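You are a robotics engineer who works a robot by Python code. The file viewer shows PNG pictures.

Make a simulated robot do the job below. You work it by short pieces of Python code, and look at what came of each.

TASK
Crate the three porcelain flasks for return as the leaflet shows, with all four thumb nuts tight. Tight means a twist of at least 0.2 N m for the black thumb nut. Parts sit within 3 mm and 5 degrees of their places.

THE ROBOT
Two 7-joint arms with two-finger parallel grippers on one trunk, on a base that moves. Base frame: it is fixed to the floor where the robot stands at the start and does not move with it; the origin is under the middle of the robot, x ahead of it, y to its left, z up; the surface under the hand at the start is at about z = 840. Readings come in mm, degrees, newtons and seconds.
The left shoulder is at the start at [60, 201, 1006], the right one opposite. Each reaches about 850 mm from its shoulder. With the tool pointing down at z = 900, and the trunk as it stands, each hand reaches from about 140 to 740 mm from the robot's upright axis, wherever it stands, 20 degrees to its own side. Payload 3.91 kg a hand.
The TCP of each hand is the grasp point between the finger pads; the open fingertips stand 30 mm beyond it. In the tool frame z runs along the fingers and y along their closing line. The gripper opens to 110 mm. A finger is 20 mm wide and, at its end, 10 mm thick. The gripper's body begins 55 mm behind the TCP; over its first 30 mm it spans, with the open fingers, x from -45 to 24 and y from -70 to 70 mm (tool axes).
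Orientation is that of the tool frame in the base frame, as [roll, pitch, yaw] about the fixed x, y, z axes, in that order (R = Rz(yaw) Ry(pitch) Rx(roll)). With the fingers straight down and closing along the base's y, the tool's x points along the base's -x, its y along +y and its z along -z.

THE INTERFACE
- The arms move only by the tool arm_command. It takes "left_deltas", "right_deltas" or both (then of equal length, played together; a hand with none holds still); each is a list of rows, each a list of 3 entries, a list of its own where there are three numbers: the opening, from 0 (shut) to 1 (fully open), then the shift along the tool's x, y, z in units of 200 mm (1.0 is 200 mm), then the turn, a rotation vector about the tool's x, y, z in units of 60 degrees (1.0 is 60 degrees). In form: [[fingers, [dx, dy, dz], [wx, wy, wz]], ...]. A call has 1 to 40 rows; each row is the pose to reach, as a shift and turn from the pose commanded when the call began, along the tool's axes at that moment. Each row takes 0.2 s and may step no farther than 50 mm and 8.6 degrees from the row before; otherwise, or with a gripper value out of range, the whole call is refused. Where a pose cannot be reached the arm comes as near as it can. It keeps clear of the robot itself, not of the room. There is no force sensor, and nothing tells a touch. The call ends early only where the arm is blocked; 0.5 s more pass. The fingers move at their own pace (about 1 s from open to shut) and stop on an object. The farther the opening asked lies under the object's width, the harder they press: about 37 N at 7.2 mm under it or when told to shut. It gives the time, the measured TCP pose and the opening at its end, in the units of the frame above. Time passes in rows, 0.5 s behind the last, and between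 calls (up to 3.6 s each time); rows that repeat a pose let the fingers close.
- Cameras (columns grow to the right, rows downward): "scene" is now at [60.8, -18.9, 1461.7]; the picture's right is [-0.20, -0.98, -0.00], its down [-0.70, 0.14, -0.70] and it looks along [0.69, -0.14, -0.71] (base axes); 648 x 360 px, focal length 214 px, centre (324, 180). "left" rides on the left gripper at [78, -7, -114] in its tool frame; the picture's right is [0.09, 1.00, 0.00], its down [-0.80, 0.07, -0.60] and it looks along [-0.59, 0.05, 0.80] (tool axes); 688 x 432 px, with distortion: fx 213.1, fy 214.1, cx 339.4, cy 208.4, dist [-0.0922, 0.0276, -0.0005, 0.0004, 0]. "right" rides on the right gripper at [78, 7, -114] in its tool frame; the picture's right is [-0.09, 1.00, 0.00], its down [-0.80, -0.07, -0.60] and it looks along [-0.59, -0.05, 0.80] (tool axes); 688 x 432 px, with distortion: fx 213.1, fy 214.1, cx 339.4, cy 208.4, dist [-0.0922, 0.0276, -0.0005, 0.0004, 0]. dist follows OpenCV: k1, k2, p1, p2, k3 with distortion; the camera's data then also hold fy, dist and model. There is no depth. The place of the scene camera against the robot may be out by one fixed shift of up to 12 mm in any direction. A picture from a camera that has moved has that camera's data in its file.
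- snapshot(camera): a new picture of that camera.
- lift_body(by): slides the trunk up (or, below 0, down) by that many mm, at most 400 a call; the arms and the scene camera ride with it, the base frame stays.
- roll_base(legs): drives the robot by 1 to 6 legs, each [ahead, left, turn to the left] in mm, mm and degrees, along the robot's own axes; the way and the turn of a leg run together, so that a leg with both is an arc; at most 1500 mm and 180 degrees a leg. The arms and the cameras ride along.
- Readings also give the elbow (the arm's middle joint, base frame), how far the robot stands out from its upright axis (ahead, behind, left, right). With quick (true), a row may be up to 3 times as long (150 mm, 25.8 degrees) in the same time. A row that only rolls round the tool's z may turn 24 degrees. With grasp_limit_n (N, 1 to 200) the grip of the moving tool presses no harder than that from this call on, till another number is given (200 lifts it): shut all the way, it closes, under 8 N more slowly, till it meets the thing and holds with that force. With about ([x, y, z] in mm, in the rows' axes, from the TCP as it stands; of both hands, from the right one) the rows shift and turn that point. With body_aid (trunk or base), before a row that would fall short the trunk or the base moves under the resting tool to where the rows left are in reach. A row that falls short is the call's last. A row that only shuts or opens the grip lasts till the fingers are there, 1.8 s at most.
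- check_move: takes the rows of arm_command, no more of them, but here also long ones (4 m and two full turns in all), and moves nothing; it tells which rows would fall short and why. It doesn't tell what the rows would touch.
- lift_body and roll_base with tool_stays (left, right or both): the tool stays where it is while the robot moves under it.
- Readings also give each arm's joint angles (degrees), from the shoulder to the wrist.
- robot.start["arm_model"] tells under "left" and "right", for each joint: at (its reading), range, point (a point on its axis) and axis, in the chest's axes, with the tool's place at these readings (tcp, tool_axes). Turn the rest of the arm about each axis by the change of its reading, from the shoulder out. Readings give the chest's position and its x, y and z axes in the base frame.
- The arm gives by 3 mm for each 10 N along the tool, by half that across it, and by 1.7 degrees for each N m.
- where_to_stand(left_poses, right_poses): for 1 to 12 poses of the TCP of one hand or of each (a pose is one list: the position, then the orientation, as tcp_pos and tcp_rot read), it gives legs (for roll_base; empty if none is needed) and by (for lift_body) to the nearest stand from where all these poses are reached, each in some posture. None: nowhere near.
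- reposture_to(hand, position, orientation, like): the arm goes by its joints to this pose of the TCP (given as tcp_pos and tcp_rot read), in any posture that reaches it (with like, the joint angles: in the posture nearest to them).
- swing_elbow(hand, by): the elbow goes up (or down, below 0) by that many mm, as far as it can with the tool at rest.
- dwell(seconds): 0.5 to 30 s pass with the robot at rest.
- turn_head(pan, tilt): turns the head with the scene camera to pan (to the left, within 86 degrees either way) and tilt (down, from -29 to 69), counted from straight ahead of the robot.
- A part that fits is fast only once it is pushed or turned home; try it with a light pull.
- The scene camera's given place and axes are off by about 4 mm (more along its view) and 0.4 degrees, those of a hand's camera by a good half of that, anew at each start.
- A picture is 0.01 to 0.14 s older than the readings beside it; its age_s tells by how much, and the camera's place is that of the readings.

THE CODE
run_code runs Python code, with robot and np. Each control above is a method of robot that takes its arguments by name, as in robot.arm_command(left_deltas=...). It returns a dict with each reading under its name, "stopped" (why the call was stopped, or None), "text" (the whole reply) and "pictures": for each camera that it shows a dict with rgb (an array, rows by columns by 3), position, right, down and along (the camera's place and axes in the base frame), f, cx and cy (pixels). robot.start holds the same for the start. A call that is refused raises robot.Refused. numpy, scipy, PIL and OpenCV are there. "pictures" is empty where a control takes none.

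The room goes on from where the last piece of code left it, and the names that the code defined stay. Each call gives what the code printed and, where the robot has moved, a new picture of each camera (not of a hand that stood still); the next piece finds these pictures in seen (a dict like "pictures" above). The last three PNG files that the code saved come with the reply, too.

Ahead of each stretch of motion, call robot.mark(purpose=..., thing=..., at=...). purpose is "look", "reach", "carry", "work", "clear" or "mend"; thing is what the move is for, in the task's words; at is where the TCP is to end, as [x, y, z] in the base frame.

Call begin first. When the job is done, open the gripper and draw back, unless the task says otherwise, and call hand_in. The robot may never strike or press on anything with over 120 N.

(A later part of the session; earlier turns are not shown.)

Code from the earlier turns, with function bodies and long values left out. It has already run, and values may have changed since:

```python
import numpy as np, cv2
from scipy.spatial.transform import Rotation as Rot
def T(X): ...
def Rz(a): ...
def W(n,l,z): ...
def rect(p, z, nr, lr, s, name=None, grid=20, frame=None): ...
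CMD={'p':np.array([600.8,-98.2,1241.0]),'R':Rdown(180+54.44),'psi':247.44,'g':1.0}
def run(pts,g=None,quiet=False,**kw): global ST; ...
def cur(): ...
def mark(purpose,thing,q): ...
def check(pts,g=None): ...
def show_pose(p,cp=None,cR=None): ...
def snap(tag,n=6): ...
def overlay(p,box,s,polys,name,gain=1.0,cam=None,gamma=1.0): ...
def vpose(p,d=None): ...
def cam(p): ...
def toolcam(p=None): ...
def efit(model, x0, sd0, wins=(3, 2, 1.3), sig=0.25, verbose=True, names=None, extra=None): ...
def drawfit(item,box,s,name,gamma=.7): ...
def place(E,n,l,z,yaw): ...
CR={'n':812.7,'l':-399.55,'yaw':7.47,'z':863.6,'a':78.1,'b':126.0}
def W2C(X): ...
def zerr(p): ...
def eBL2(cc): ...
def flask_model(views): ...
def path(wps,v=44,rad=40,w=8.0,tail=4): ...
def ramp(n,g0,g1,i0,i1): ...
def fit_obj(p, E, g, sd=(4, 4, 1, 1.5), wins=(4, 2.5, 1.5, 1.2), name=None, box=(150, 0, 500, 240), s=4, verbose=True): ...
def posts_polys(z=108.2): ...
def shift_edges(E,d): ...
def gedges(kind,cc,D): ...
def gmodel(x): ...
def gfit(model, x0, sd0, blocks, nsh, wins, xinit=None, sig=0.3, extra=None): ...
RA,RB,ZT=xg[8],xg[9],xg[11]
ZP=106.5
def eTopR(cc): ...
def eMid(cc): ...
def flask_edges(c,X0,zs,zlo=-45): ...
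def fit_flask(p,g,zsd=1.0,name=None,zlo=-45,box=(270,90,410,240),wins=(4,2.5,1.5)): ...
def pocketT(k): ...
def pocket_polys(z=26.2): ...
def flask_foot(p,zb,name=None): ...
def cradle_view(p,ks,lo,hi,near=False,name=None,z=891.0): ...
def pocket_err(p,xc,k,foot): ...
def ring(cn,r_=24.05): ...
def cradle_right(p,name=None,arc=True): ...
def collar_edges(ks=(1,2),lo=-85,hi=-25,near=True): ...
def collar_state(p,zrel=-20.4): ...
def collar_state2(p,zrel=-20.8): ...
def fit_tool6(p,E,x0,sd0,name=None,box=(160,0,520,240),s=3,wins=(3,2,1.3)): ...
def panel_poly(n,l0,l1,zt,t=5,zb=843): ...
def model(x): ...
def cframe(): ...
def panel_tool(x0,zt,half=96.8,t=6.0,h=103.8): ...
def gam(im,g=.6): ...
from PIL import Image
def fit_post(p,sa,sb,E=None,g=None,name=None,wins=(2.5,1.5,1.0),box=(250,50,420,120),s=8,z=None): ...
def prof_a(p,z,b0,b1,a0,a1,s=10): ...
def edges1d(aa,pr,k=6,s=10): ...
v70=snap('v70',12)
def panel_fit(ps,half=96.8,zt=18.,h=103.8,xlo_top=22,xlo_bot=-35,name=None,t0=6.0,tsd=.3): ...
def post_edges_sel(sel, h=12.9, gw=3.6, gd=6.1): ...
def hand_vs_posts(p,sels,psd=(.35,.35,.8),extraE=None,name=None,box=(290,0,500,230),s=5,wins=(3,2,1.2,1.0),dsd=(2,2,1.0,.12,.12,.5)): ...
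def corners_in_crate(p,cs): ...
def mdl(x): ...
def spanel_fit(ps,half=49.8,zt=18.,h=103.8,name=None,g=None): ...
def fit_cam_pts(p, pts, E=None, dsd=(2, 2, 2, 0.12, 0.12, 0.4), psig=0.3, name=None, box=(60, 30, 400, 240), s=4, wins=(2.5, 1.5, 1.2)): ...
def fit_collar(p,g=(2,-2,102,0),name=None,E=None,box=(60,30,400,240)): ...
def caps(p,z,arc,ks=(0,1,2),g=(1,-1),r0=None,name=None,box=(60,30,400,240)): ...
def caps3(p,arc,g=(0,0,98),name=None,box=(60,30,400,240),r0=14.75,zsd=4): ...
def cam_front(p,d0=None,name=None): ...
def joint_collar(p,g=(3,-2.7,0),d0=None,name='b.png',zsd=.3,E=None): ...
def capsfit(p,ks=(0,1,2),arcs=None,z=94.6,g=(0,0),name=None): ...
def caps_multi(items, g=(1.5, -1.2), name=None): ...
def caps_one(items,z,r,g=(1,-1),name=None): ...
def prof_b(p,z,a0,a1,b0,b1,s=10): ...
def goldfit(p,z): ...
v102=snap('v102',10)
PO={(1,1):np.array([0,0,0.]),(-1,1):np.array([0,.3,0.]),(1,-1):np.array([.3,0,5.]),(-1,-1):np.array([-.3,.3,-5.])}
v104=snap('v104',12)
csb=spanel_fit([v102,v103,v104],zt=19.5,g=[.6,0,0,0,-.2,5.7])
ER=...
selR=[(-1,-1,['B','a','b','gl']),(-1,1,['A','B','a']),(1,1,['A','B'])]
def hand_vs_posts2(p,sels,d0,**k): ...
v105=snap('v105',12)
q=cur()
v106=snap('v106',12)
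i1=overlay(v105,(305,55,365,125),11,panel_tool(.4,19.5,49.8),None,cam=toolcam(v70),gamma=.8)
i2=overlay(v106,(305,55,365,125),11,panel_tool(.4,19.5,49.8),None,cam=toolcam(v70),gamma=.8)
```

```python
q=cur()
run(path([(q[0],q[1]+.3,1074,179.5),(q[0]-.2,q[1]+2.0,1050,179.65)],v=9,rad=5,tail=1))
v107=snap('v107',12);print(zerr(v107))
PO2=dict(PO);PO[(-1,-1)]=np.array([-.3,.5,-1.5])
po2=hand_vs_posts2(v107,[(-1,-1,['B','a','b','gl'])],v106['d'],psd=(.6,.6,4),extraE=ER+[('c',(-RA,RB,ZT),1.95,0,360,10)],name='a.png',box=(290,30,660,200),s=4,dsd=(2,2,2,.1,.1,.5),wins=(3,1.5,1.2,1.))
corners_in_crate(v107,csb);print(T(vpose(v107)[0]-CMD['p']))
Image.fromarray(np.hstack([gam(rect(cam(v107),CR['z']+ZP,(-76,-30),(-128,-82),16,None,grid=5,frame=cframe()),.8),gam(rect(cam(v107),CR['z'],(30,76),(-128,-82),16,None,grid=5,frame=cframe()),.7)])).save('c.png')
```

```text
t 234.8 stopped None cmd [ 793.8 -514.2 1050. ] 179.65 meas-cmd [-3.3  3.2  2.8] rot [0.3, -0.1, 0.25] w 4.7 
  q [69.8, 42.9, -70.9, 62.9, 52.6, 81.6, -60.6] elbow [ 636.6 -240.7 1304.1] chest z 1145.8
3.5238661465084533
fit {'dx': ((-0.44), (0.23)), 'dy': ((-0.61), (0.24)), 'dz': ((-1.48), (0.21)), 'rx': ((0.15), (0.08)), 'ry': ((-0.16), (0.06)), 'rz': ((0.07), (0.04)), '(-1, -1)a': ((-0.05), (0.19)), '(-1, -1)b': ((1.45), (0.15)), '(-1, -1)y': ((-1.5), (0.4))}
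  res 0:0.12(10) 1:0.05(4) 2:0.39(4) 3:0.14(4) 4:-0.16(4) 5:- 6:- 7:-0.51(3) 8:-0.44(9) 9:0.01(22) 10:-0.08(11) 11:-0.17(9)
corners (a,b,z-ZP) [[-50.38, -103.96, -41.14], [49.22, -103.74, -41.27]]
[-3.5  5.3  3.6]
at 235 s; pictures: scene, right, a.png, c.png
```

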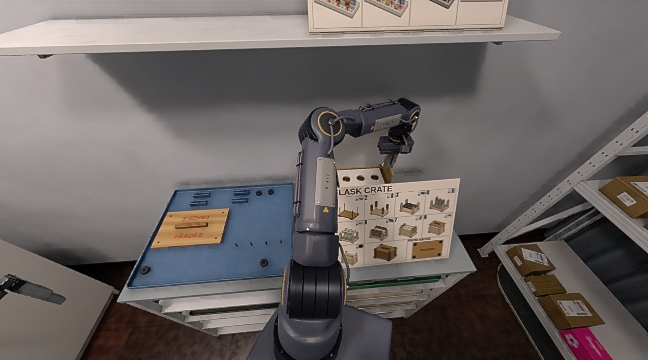

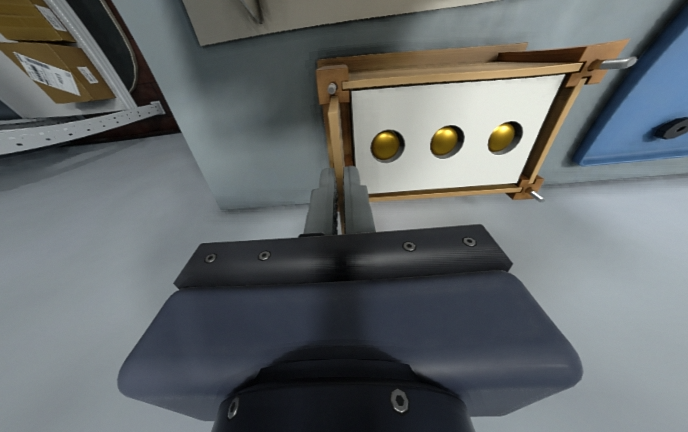

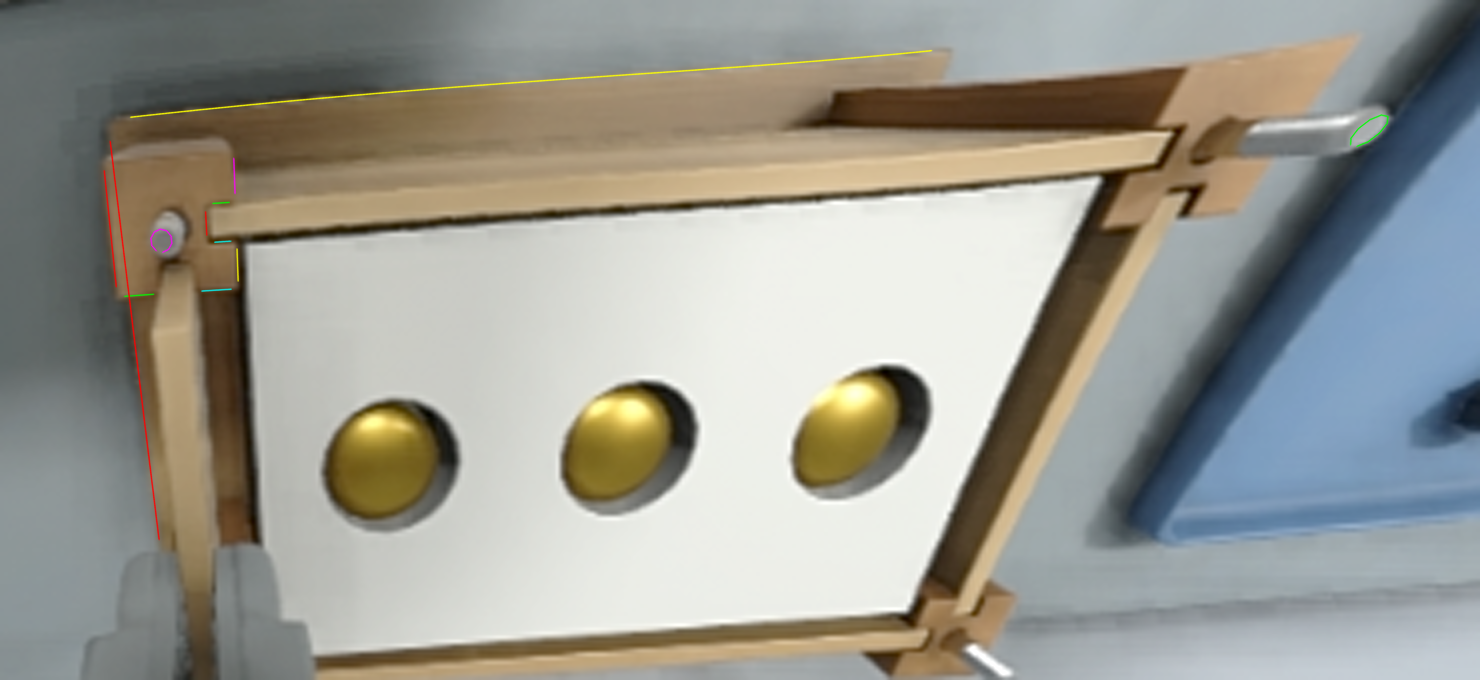

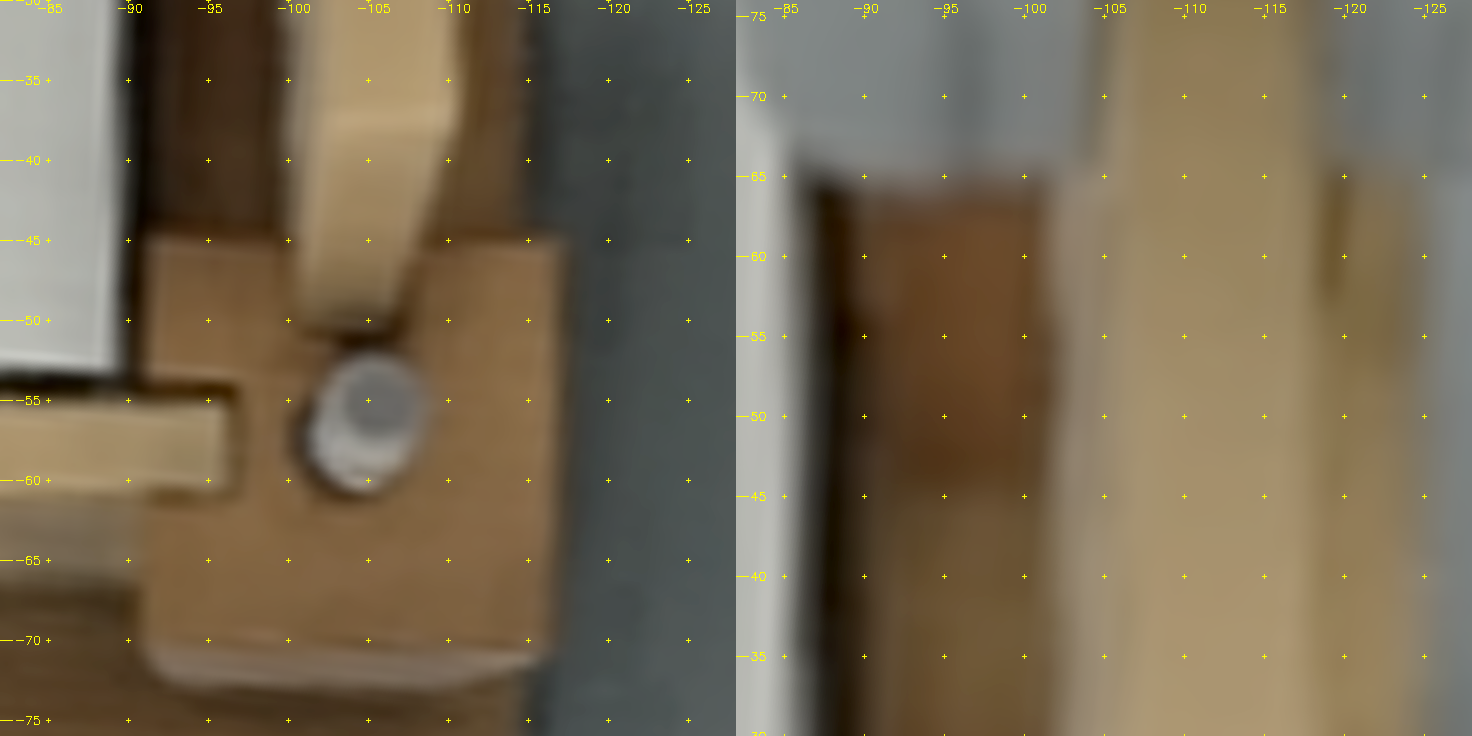

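```python
q=cur()
run(path([(q[0]+.2,q[1]-.3,999.3,179.65)],v=18,tail=2))
v108=snap('v108',6);e=zerr(v108);print(e)
if 1.0<e<6:
    q=cur();mark('clear','second short wall panel',q)
    run([q],g=0.13)
v109=snap('v109',8)
overlay(v109,(240,30,640,260),3,panel_tool(.4,33.5,49.8),'a.png',cam=toolcam(v70),gamma=.8)
```

```text
t 236.0 stopped None cmd [ 794.  -514.5  999.3] 179.65 meas-cmd [-4.5  1.2  5.4] rot [0.2, -0.1, 0.25] w 4.7 
  q [70.4, 47.0, -68.9, 65.5, 55.7, 76.6, -62.5] elbow [ 645.8 -243.1 1280.7] chest z 1143.6
5.030007577114702
t 237.0 stopped None cmd [ 794.  -514.5  999.3] 179.65 meas-cmd [-3.3  1.4  3.8] rot [0.3, -0.2, 0.25] w 14.9 
  q [70.5, 47.1, -68.9, 65.3, 55.6, 76.7, -62.3] elbow [ 646.6 -240.6 1280.2] chest z 1143.6
at 237 s; pictures: scene, right, a.png
```

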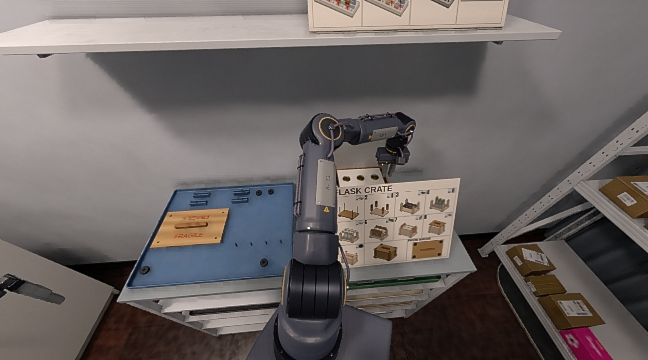

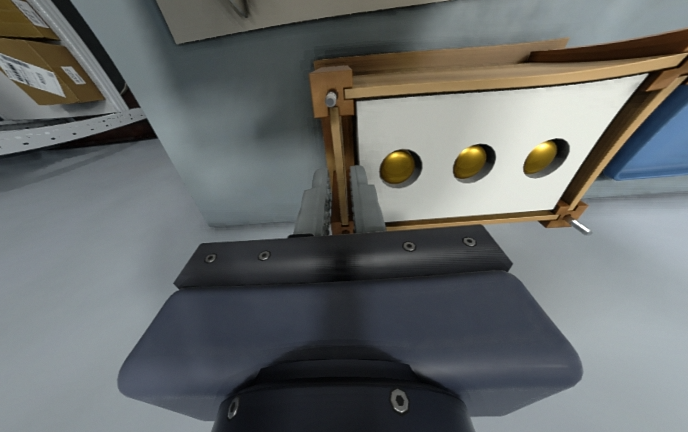

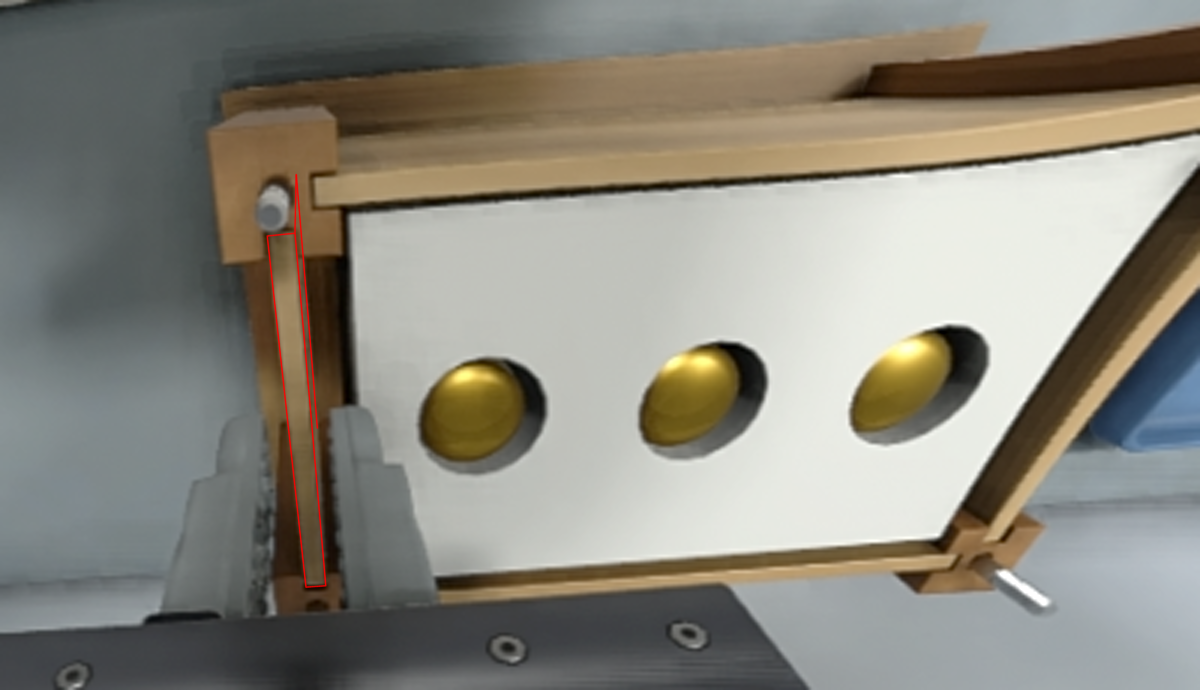

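```python
mark('reach','lid',(685,259,891))
pts=path([(794,-514.5,1045,186),(793.8,-421,1043,269.8)],rad=15,v=30,w=8.4,tail=2);print(len(pts),check(pts)[:100])
run(pts,g=ramp(len(pts),.13,.36,2,8))
v110=snap('v110',16)
overlay(v110,(180,0,520,240),4,posts_polys(ZP),'a.png',cam=cam(v110),gamma=.8)
```

```text
14 every row is in reach
t 240.1 stopped None cmd [ 793.8 -421.  1043. ] 269.8 meas-cmd [-4.   2.6  4.2] rot [0.0, 0.0, 0.5] w 39.9 
  q [54.9, 31.4, -61.4, 77.3, 36.0, 68.6, -138.9] elbow [ 594.4 -198.8 1367.4] chest z 1144.9
at 240 s; pictures: scene, right, a.png
```

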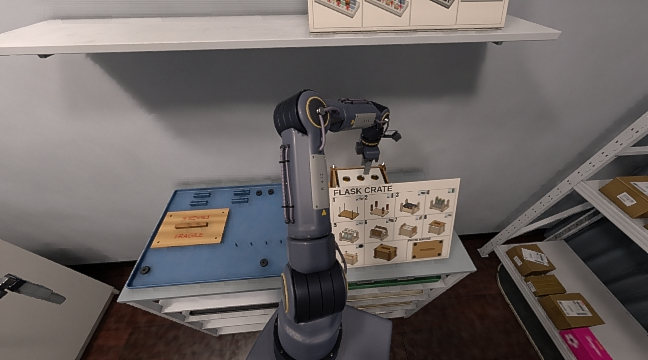

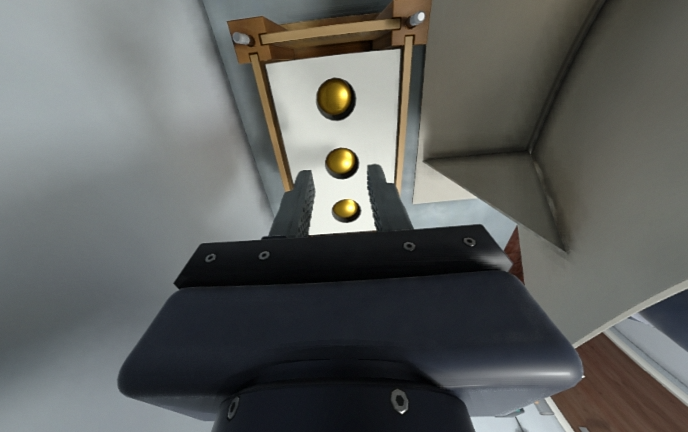

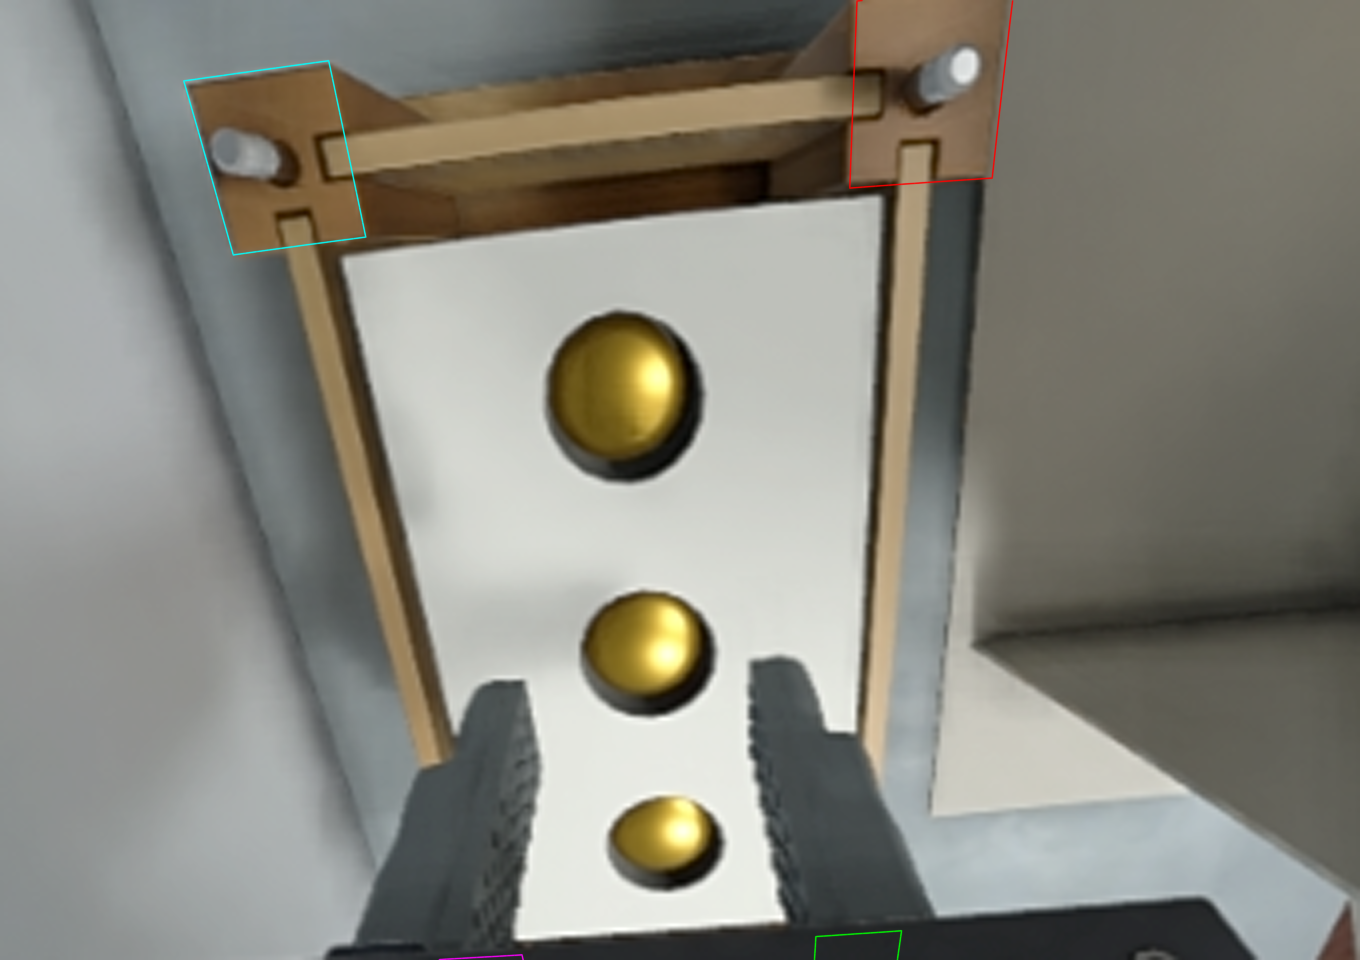

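```python
PO[(-1,-1)]=np.array([0,.5,0]);PO[(1,-1)]=np.array([0,.5,0])
E110=[('c',(sa*RA,-RB,ZT),1.95,0,360,16) for sa in(-1,1)]+[('s',(-38,-CR['b'],0),(38,-CR['b'],0),16),('s',(-RA-2.9,-85,104),(-RA-2.9,20,104),12),('s',(RA+2.9,-85,104),(RA+2.9,20,104),12)]
po3=hand_vs_posts2(v110,[(-1,-1,['A','b','a']),(1,-1,['A','B','b','a'])],np.zeros(6),psd=(.6,.6,4),extraE=E110,name='a.png',box=(200,0,460,200),s=5,dsd=(2,2,2,.1,.1,.3),wins=(2.5,1.5,1.2,1.))
print(np.round(W2C(vpose(v110)[0]),2),T(vpose(v110)[0]-CMD['p']),v110['d'])
Ec110=[('s',(-52.15,-85,0),(-52.15,10,0),20),('s',(52.15,-85,0),(52.15,10,0),20),('s',(-48,-89.85,0),(48,-89.85,0),20)]+[('c',(0,(1-k)*57.9,0),16.55,0,360,24) for k in range(3)]
fit_collar(v110,g=(-1,.7,102.7,0),E=Ec110)
for z in(95,97.5):print(goldfit(v110,z))
rect(cam(v110),CR['z']+ZP,(-80,80),(-130,60),6,'b.png',grid=20,frame=cframe())
```

```text
fit {'dx': ((-0.08), (0.15)), 'dy': ((0.69), (0.1)), 'dz': ((-0.33), (0.13)), 'rx': ((0.02), (0.04)), 'ry': ((0.03), (0.09)), 'rz': ((-0.29), (0.05)), '(-1, -1)a': ((-0.2), (0.07)), '(-1, -1)b': ((0.43), (0.08)), '(-1, -1)y': ((-1.0), (0.29)), '(1, -1)a': ((-1.13), (0.1)), '(1, -1)b': ((0.79), (0.1)), '(1, -1)y': ((-0.13), (0.26))}
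  res 0:-0.02(9) 1:0.02(4) 2:-0.00(4) 3:-0.10(4) 4:-0.00(4) 5:-0.08(10) 6:-0.05(10) 7:-0.05(4) 8:0.14(4) 9:-0.10(4) 10:0.04(4) 11:-0.09(16) 12:-0.24(8) 13:0.02(16) 14:-0.07(12) 15:0.04(12)
[ -0.4 -10.1 180.9] [-3.5  4.4  3. ] [-0.1  0.7 -0.3  0.   0.  -0.3]
fit {'a': ((-1.27), (0.04)), 'b': ((0.32), (0.04)), 'z': ((101.4), (0.11)), 'yaw': ((0.3), (0.04))}
  res 0:-0.13(20) 1:0.19(20) 2:-0.03(20) 3:-0.11(24) 4:-0.08(24) 5:-0.10(24)
[[-1.79, 2.59, 14.61], [-1.14, 0.97, 14.9], [-0.25, -0.66, 14.98]]
[[-1.85, 0.74, 14.42], [-1.21, -0.16, 14.71], [-0.34, -1.03, 14.8]]
at 240 s; pictures: a.png, b.png
```

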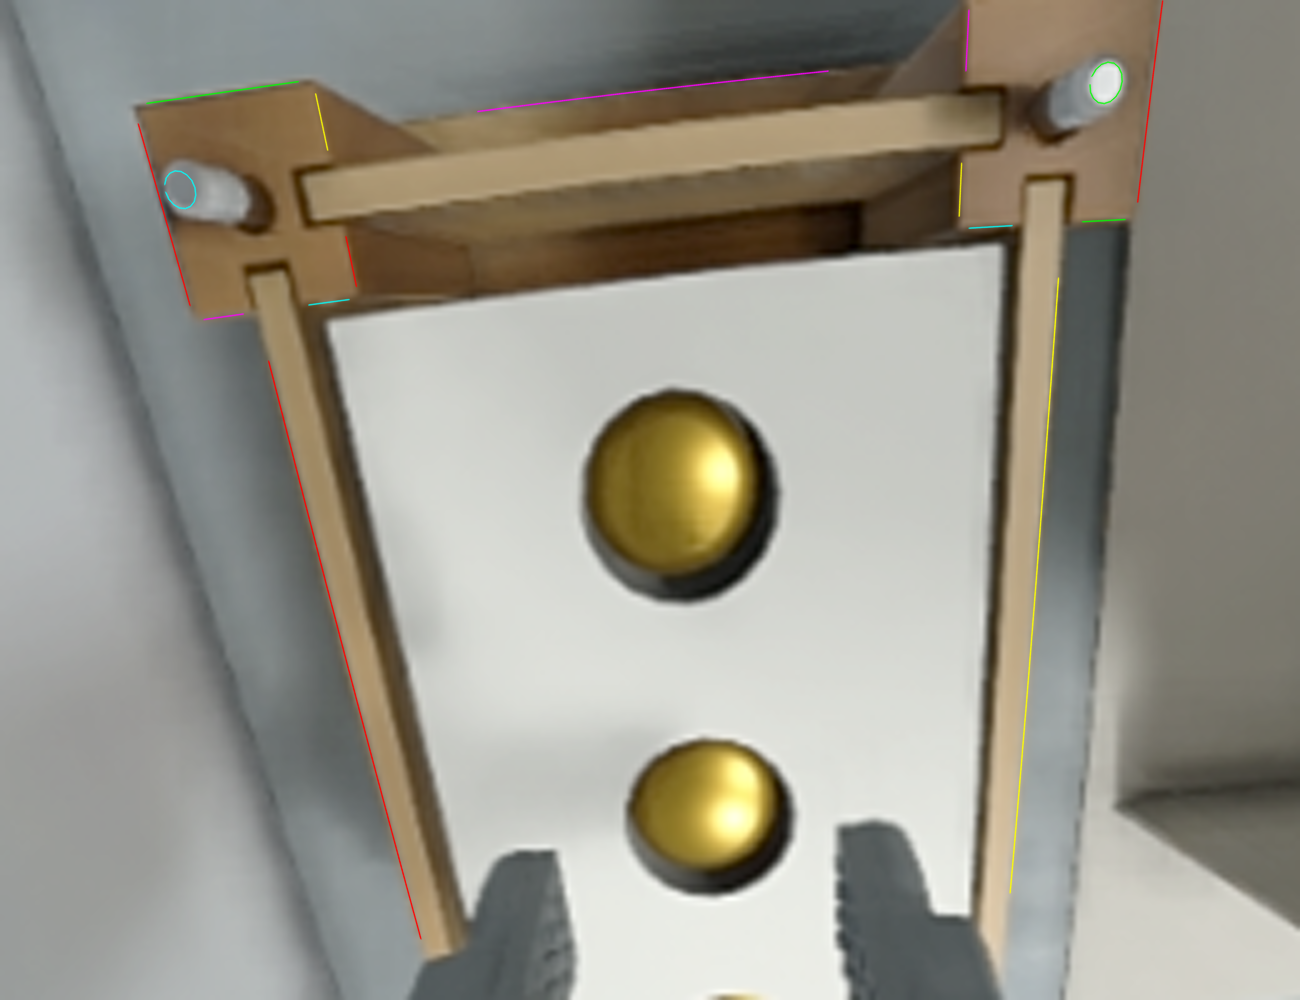

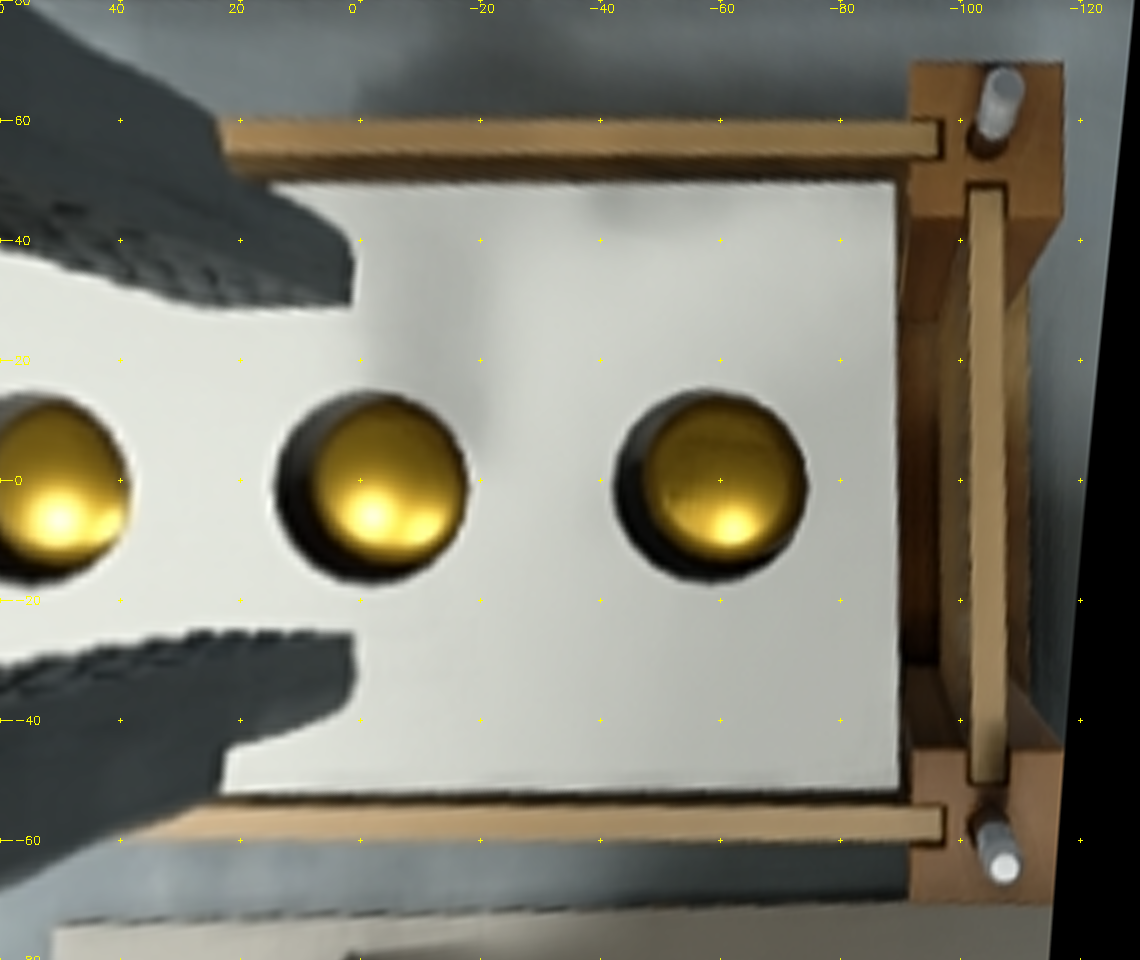

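```python
pts=path([(785,-230,1045,270),(690,215,985,270.3),(685,258,928,270.3)],rad=[60,40],tail=4);print(len(pts),check(pts)[:100])
run(pts,g=.36)
v111=snap('v111',12)
LID=dict(n=682.3,l=271.2,z=860.5,yaw=.36)
def lid_polys(n,l,z,yaw):
    M=Rz(yaw-13);o=W(n,l,z)
    return [[o+M@np.array([s*78,t*125.5,0]) for s,t in[(1,1),(1,-1),(-1,-1),(-1,1),(1,1)]]]+[[o+M@np.array([s*RA+3.5*np.cos(a),t*RB+3.5*np.sin(a),0]) for a in np.linspace(0,6.29,13)] for s in(-1,1) for t in(-1,1)]
overlay(v111,(180,0,520,240),4,lid_polys(**LID),'a.png',cam=cam(v111),gamma=1)
```

```text
20 every row is in reach
t 245.0 stopped None cmd [685. 258. 928.] 270.3 meas-cmd [-6.   1.9  3.3] rot [0.0, -0.2, 0.2] w 39.9 
  q [-10.4, 71.3, -59.3, 56.7, 39.1, 65.4, -54.7] elbow [ 446.6   93.1 1265.2] chest z 1145.0
at 245 s; pictures: scene, right, a.png
```

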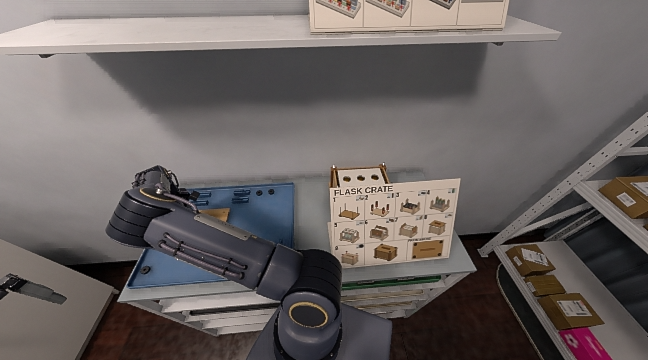

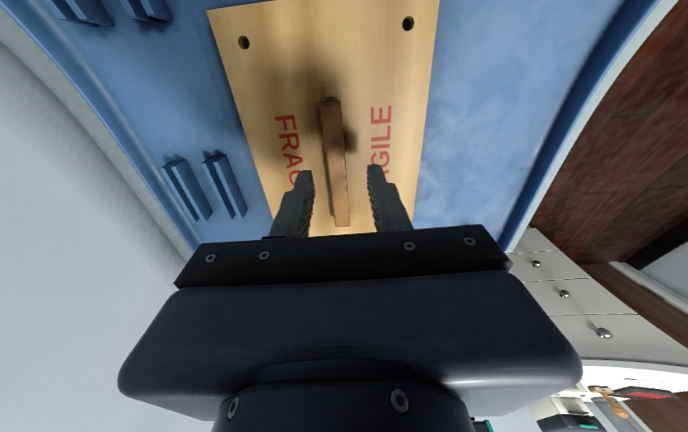

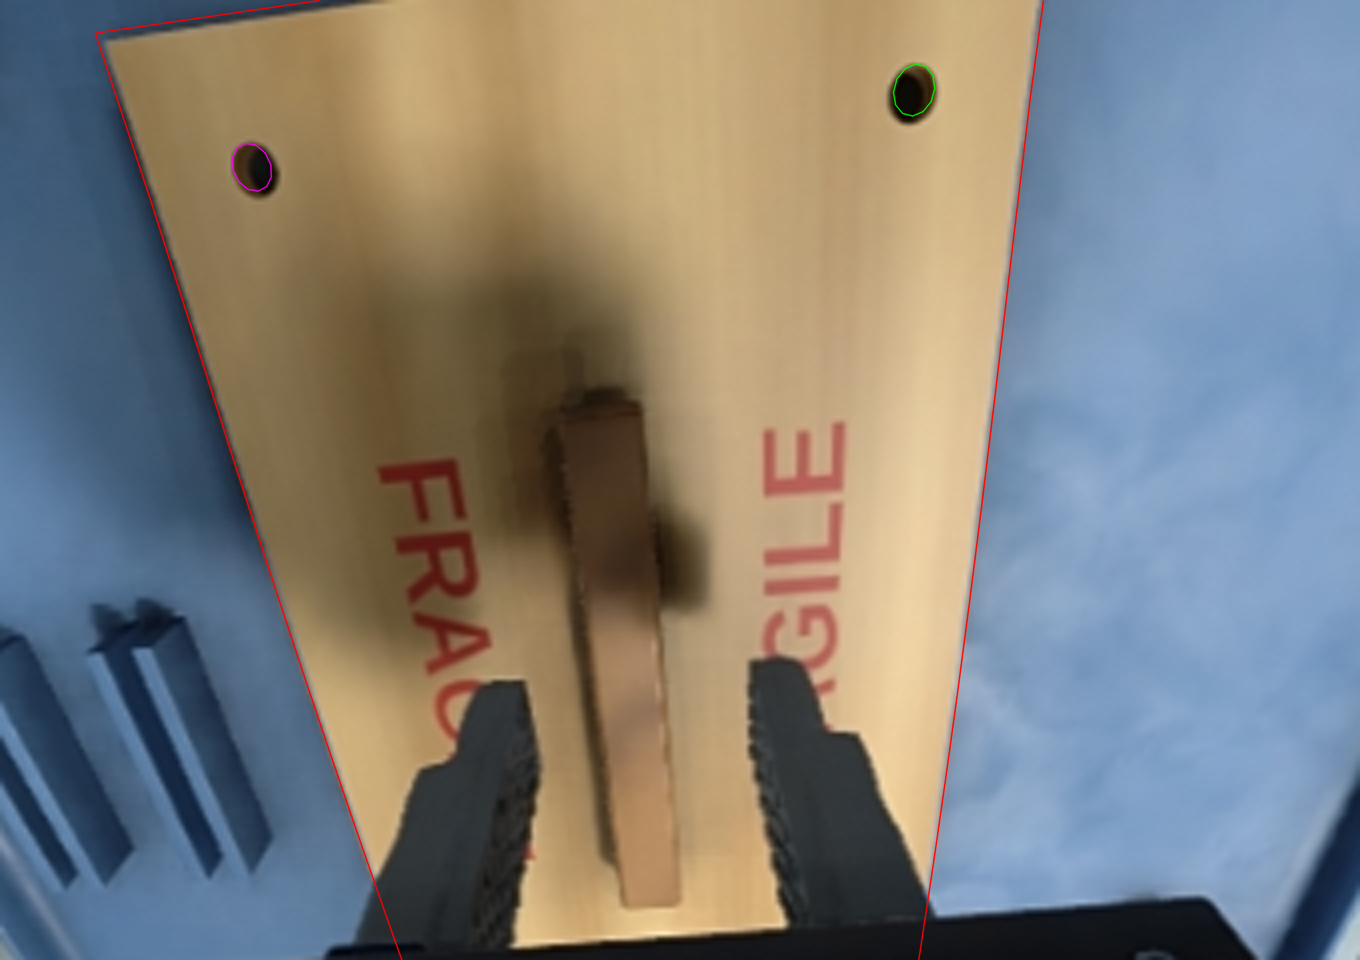

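```python
def lidE(rh=3.9,ha=77.6,hb=124.9,lo=-118,hi=30,end=True):
    return [('s',(ha,lo,0),(ha,hi,0),30),('s',(-ha,lo+8,0),(-ha,hi,0),30),('c',(RA,-RB,0),rh,0,360,20),('c',(-RA,-RB,0),rh,0,360,20)]+([('s',(30,-hb,0),(74,-hb,0),10)] if end else [])
c=cam(v111)
m=lambda x:[(c,*place(lidE(x[4],x[5],x[6]),*x[:4]))]
x=efit(m,[682.3,271.8,860,.36,3.9,77.6,124.9],[3,3,3,1,.5,1,1],names='n l z yaw rh ha hb'.split(),wins=(3,2,1.2));drawfit(m(x)[0],(180,0,520,240),4,'a.png',gamma=1)
print(T(vpose(v111)[0]),T(vpose(v111)[0]-CMD['p']))
LID=dict(n=x[0],l=x[1],z=x[2],yaw=x[3]);xl=x
M=Rz(x[3]-13);fr=(W(x[0],x[1],0),M[:,0],M[:,1])
i1=gam(rect(c,x[2],(50,66),(-113,-97),36,None,grid=4,frame=fr),.6);i2=gam(rect(c,x[2],(-66,-50),(-113,-97),36,None,grid=4,frame=fr),.6)
Image.fromarray(np.hstack([i1,i2])).save('b.png')
overlay(v102,(400,130,560,230),8,[],'c.png',gamma=.7);print(T(cam(v102)['position']),T(c['position']))
```

```text
fit {'n': ((682.44), (0.04)), 'l': ((271.68), (0.04)), 'z': ((859.58), (0.13)), 'yaw': ((0.27), (0.03)), 'rh': ((4.02), (0.03)), 'ha': ((77.73), (0.06)), 'hb': ((125.05), (0.07))}
  res 0:-0.04(30) 1:-0.02(30) 2:0.02(20) 3:-0.02(20) 4:-0.01(8)
[679.2 260.6 930.6] [-5.8  2.6  2.6]
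[ 842.9   35.1 1081.7] [ 673.5  183.2 1044.6]
at 245 s; pictures: a.png, b.png, c.png
```

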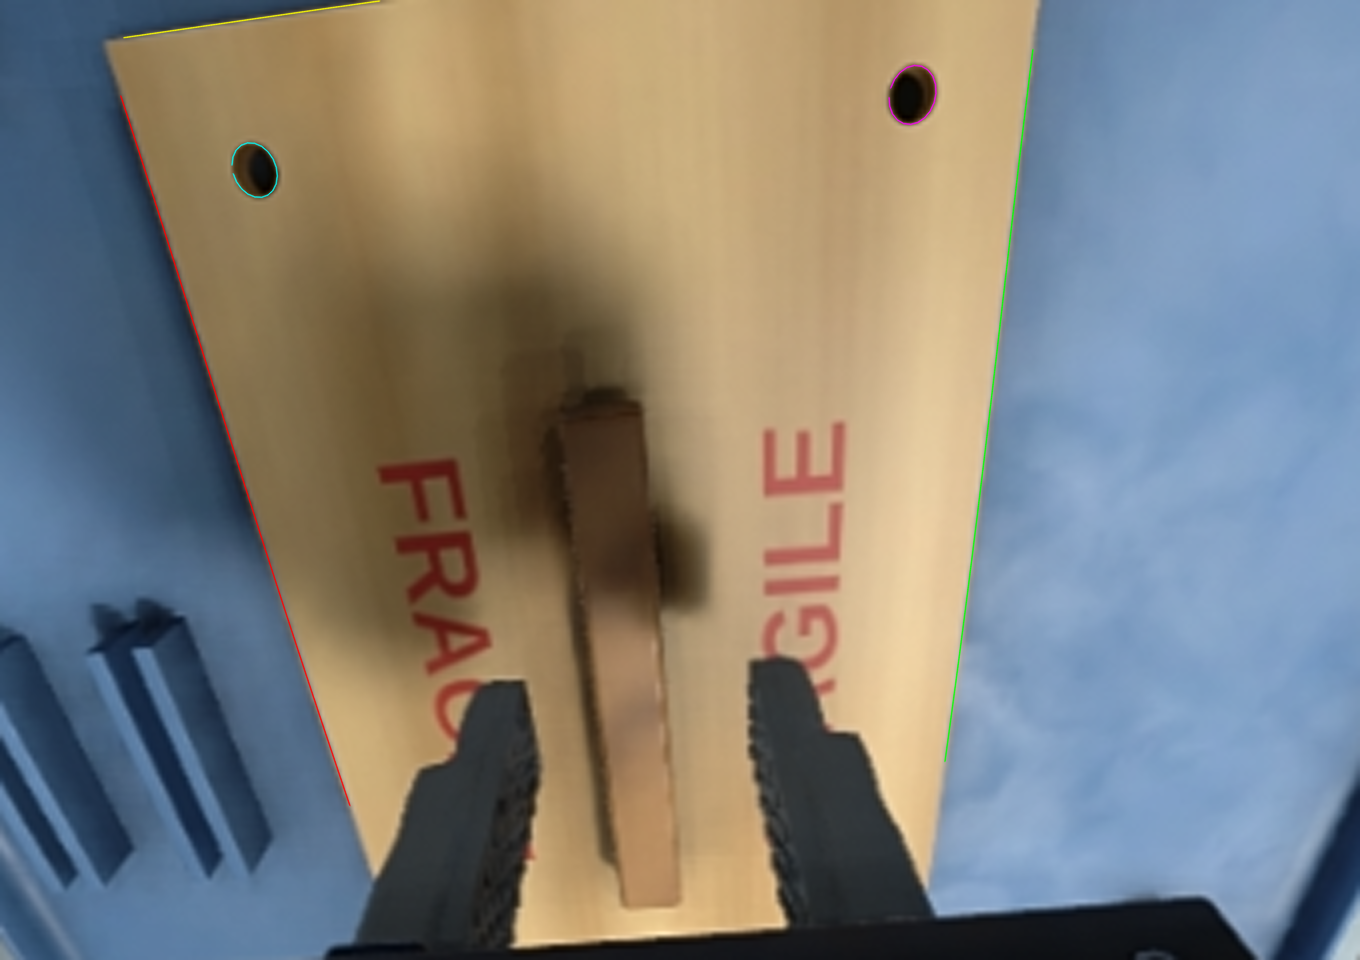

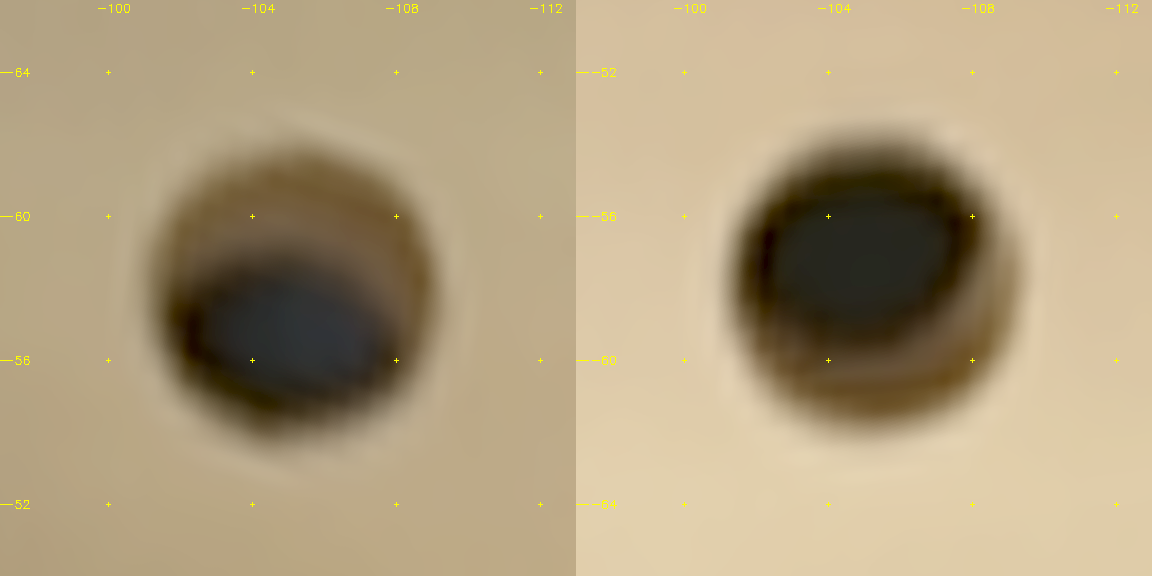

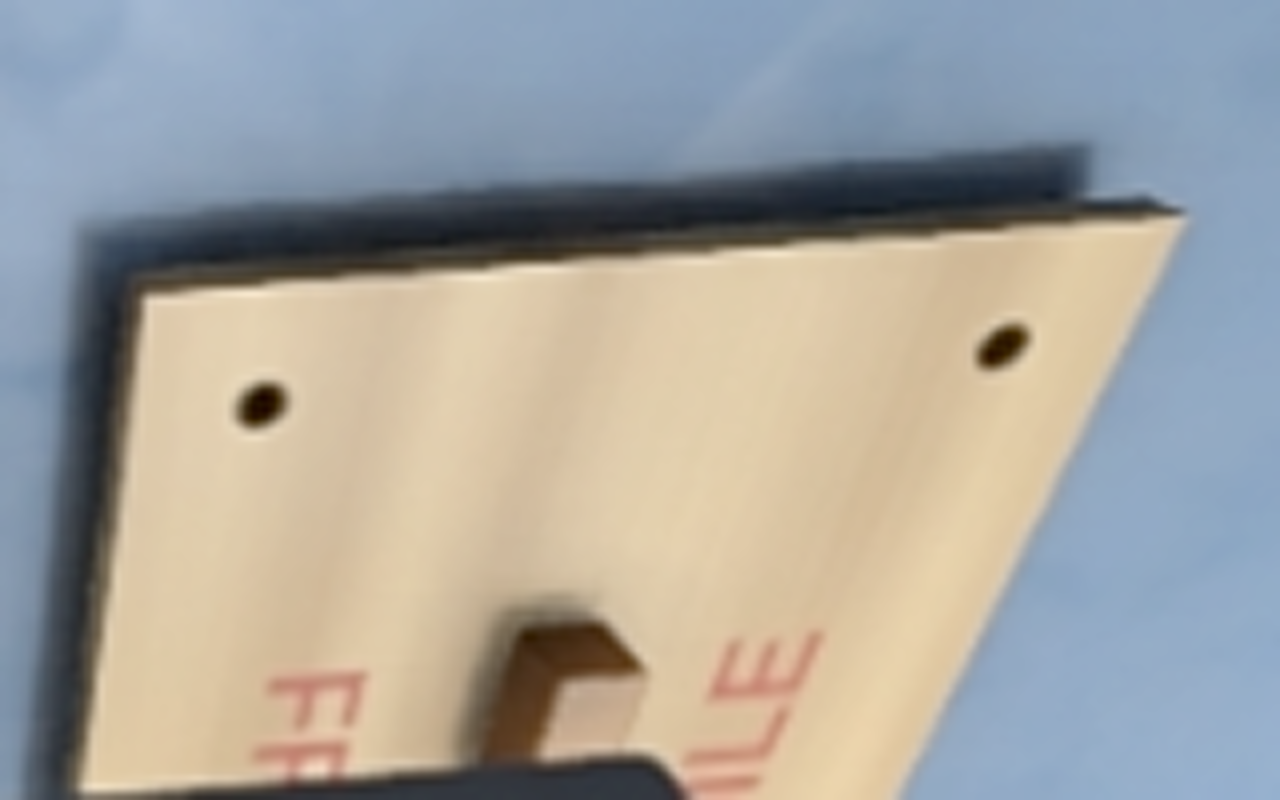

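```python
tgt=(686.6,257.4,890.3,270.2)
pts=path([tgt],v=16,tail=1)
run(pts+[np.array(tgt)],g=ramp(len(pts),.34,.28,0,len(pts)-1)+[0.0],grasp_limit_n=200)
v112=snap('v112',12);show_pose(v112);print(T(vpose(v112)[0]))
def lid_tool_edges(rh=4.0,ha=77.7):
    # lid coordinates in tool axes: x toward the camera's end, y across
    return [('s',(-25,ha,0),(105,ha,0),30),('s',(-25,-ha,0),(115,-ha,0),30),('c',(RB,RA,0),rh,0,360,20),('c',(RB,-RA,0),rh,0,360,20)]
xt=fit_tool6(v112,lid_tool_edges(),[-12,0,33.5,0,0,0],[3,2,2,.4,.4,.6],name='a.png',box=(160,0,520,240),s=4,wins=(4,2,1.3))
```

```text
t 246.9 stopped None cmd [686.6 257.4 890.3] 270.2 meas-cmd [-5.8 -0.8  0.6] rot [-0.1, 0.0, 0.3] w 15.2 
  q [-8.1, 74.1, -57.1, 56.8, 39.9, 61.4, -55.5] elbow [ 454.1   97.9 1245.1] chest z 1145.0
cam-derived tcp-cmd [-5.5  1.4  2.6] rotvec(n,l,z) [0.06, 0.1, 0.23]
[680.9 257.7 891.9]
fit {'x': ((-13.78), (0.03)), 'y': ((-0.21), (0.12)), 'z': ((32.81), (0.08)), 'rx': ((0.14), (0.15)), 'ry': ((-0.05), (0.06)), 'rz': ((0.27), (0.03))}
  res 0:0.02(30) 1:0.03(30) 2:0.15(20) 3:0.10(20)
at 247 s; pictures: scene, right, a.png
```

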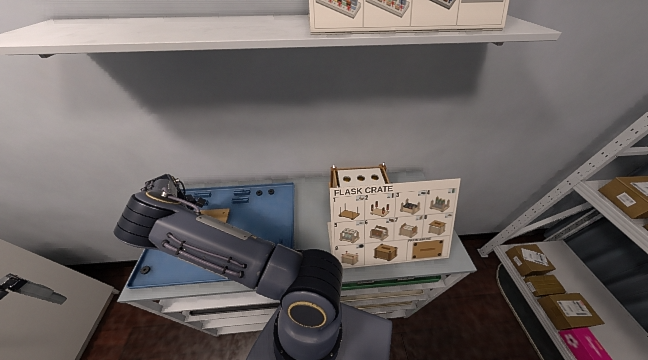

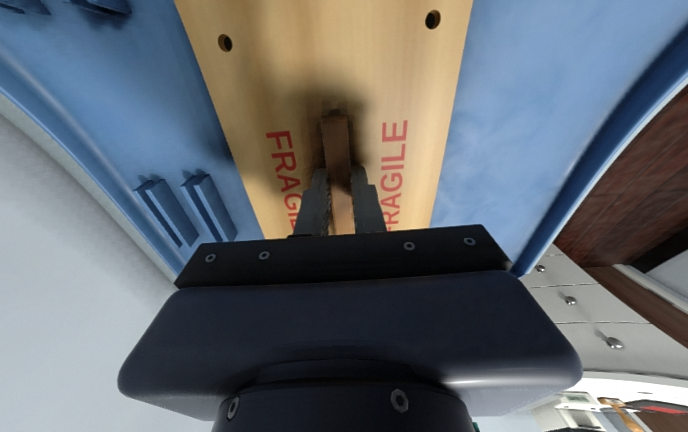

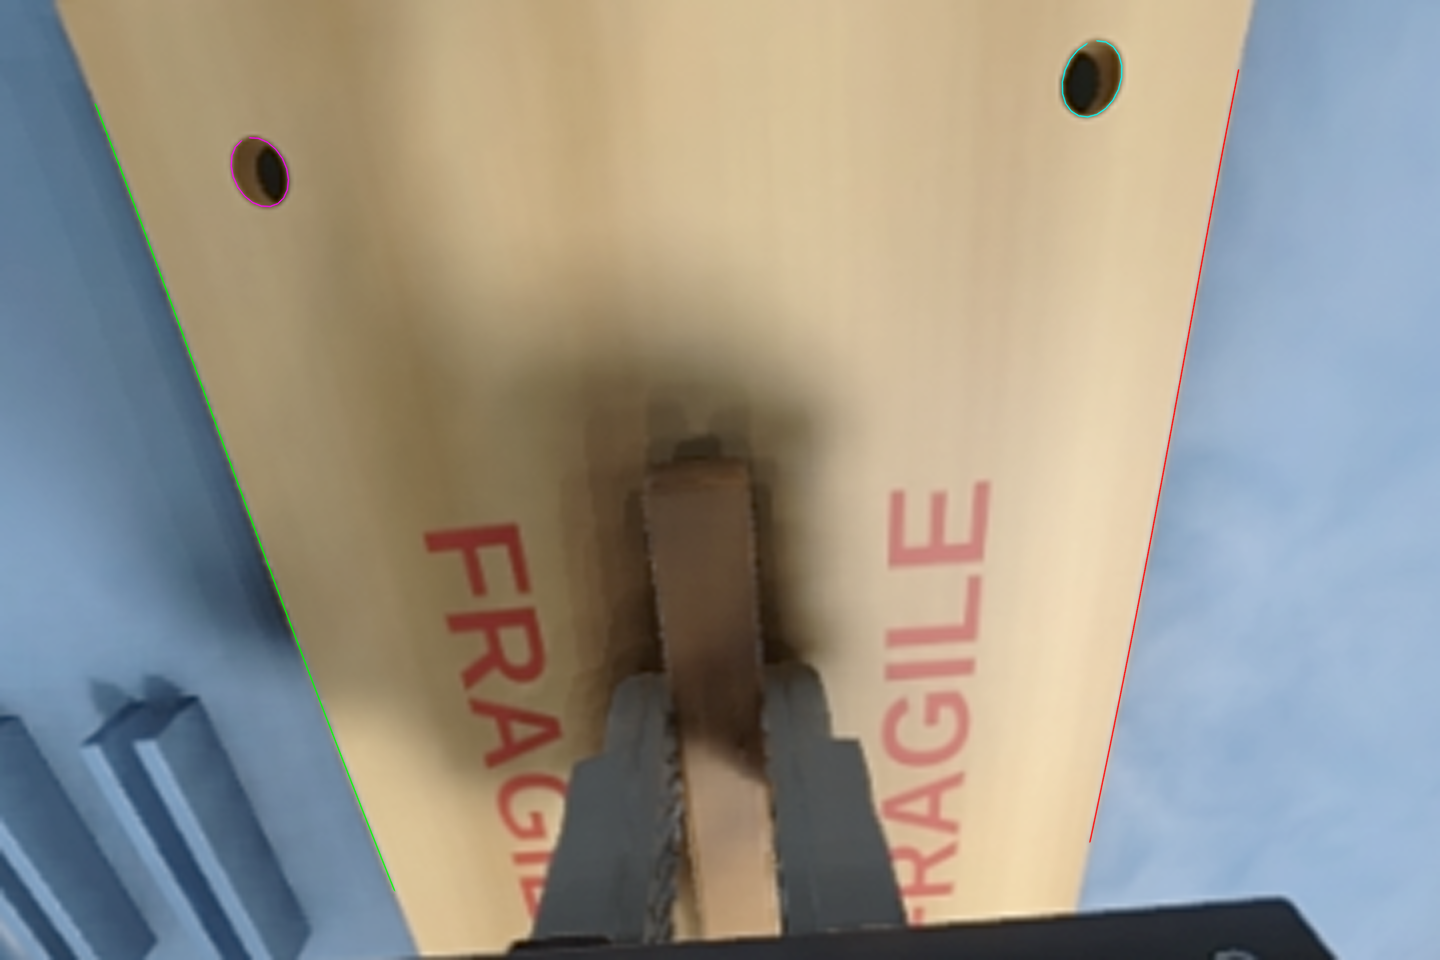

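```python
mark('carry','lid',(794,-424.7,1008))
pts=path([(686.6,257.4,945,270.2),(770,70,1035,270.1),(794,-140,1056,270),(794,-424.7,1054,269.9),(794,-424.7,1042,269.9)],rad=[22,60,60,6],tail=5,v=40);print(len(pts),check(pts)[:100])
run(pts)
v113=snap('v113',16);show_pose(v113)
xt=fit_tool6(v113,lid_tool_edges(),xt,[3,2,2,.6,.6,.6],name='a.png',box=(160,0,520,240),s=4,wins=(4,2,1.3))
Image.fromarray(np.vstack([gam(v110['rgb'],.8),gam(v113['rgb'],.8)])).resize((1032,1296),Image.BICUBIC).save('b.png')
```

```text
24 every row is in reach
t 252.4 stopped None cmd [ 794.  -424.7 1042. ] 269.9 meas-cmd [-3.2  0.7  3.7] rot [0.0, -0.3, 0.4] w 15.2 
  q [56.0, 31.4, -60.5, 76.8, 35.6, 68.4, -139.0] elbow [ 596.8 -205.2 1364.7] chest z 1144.7
cam-derived tcp-cmd [-2.7  2.2  3.7] rotvec(n,l,z) [-0.12, 0.06, 0.26]
fit {'x': ((-13.81), (0.04)), 'y': ((0.05), (0.16)), 'z': ((32.96), (0.09)), 'rx': ((0.27), (0.2)), 'ry': ((0.01), (0.07)), 'rz': ((0.15), (0.03))}
  res 0:-0.00(30) 1:0.05(30) 2:0.22(20) 3:0.15(20)
at 252 s; pictures: scene, right, a.png, b.png
```

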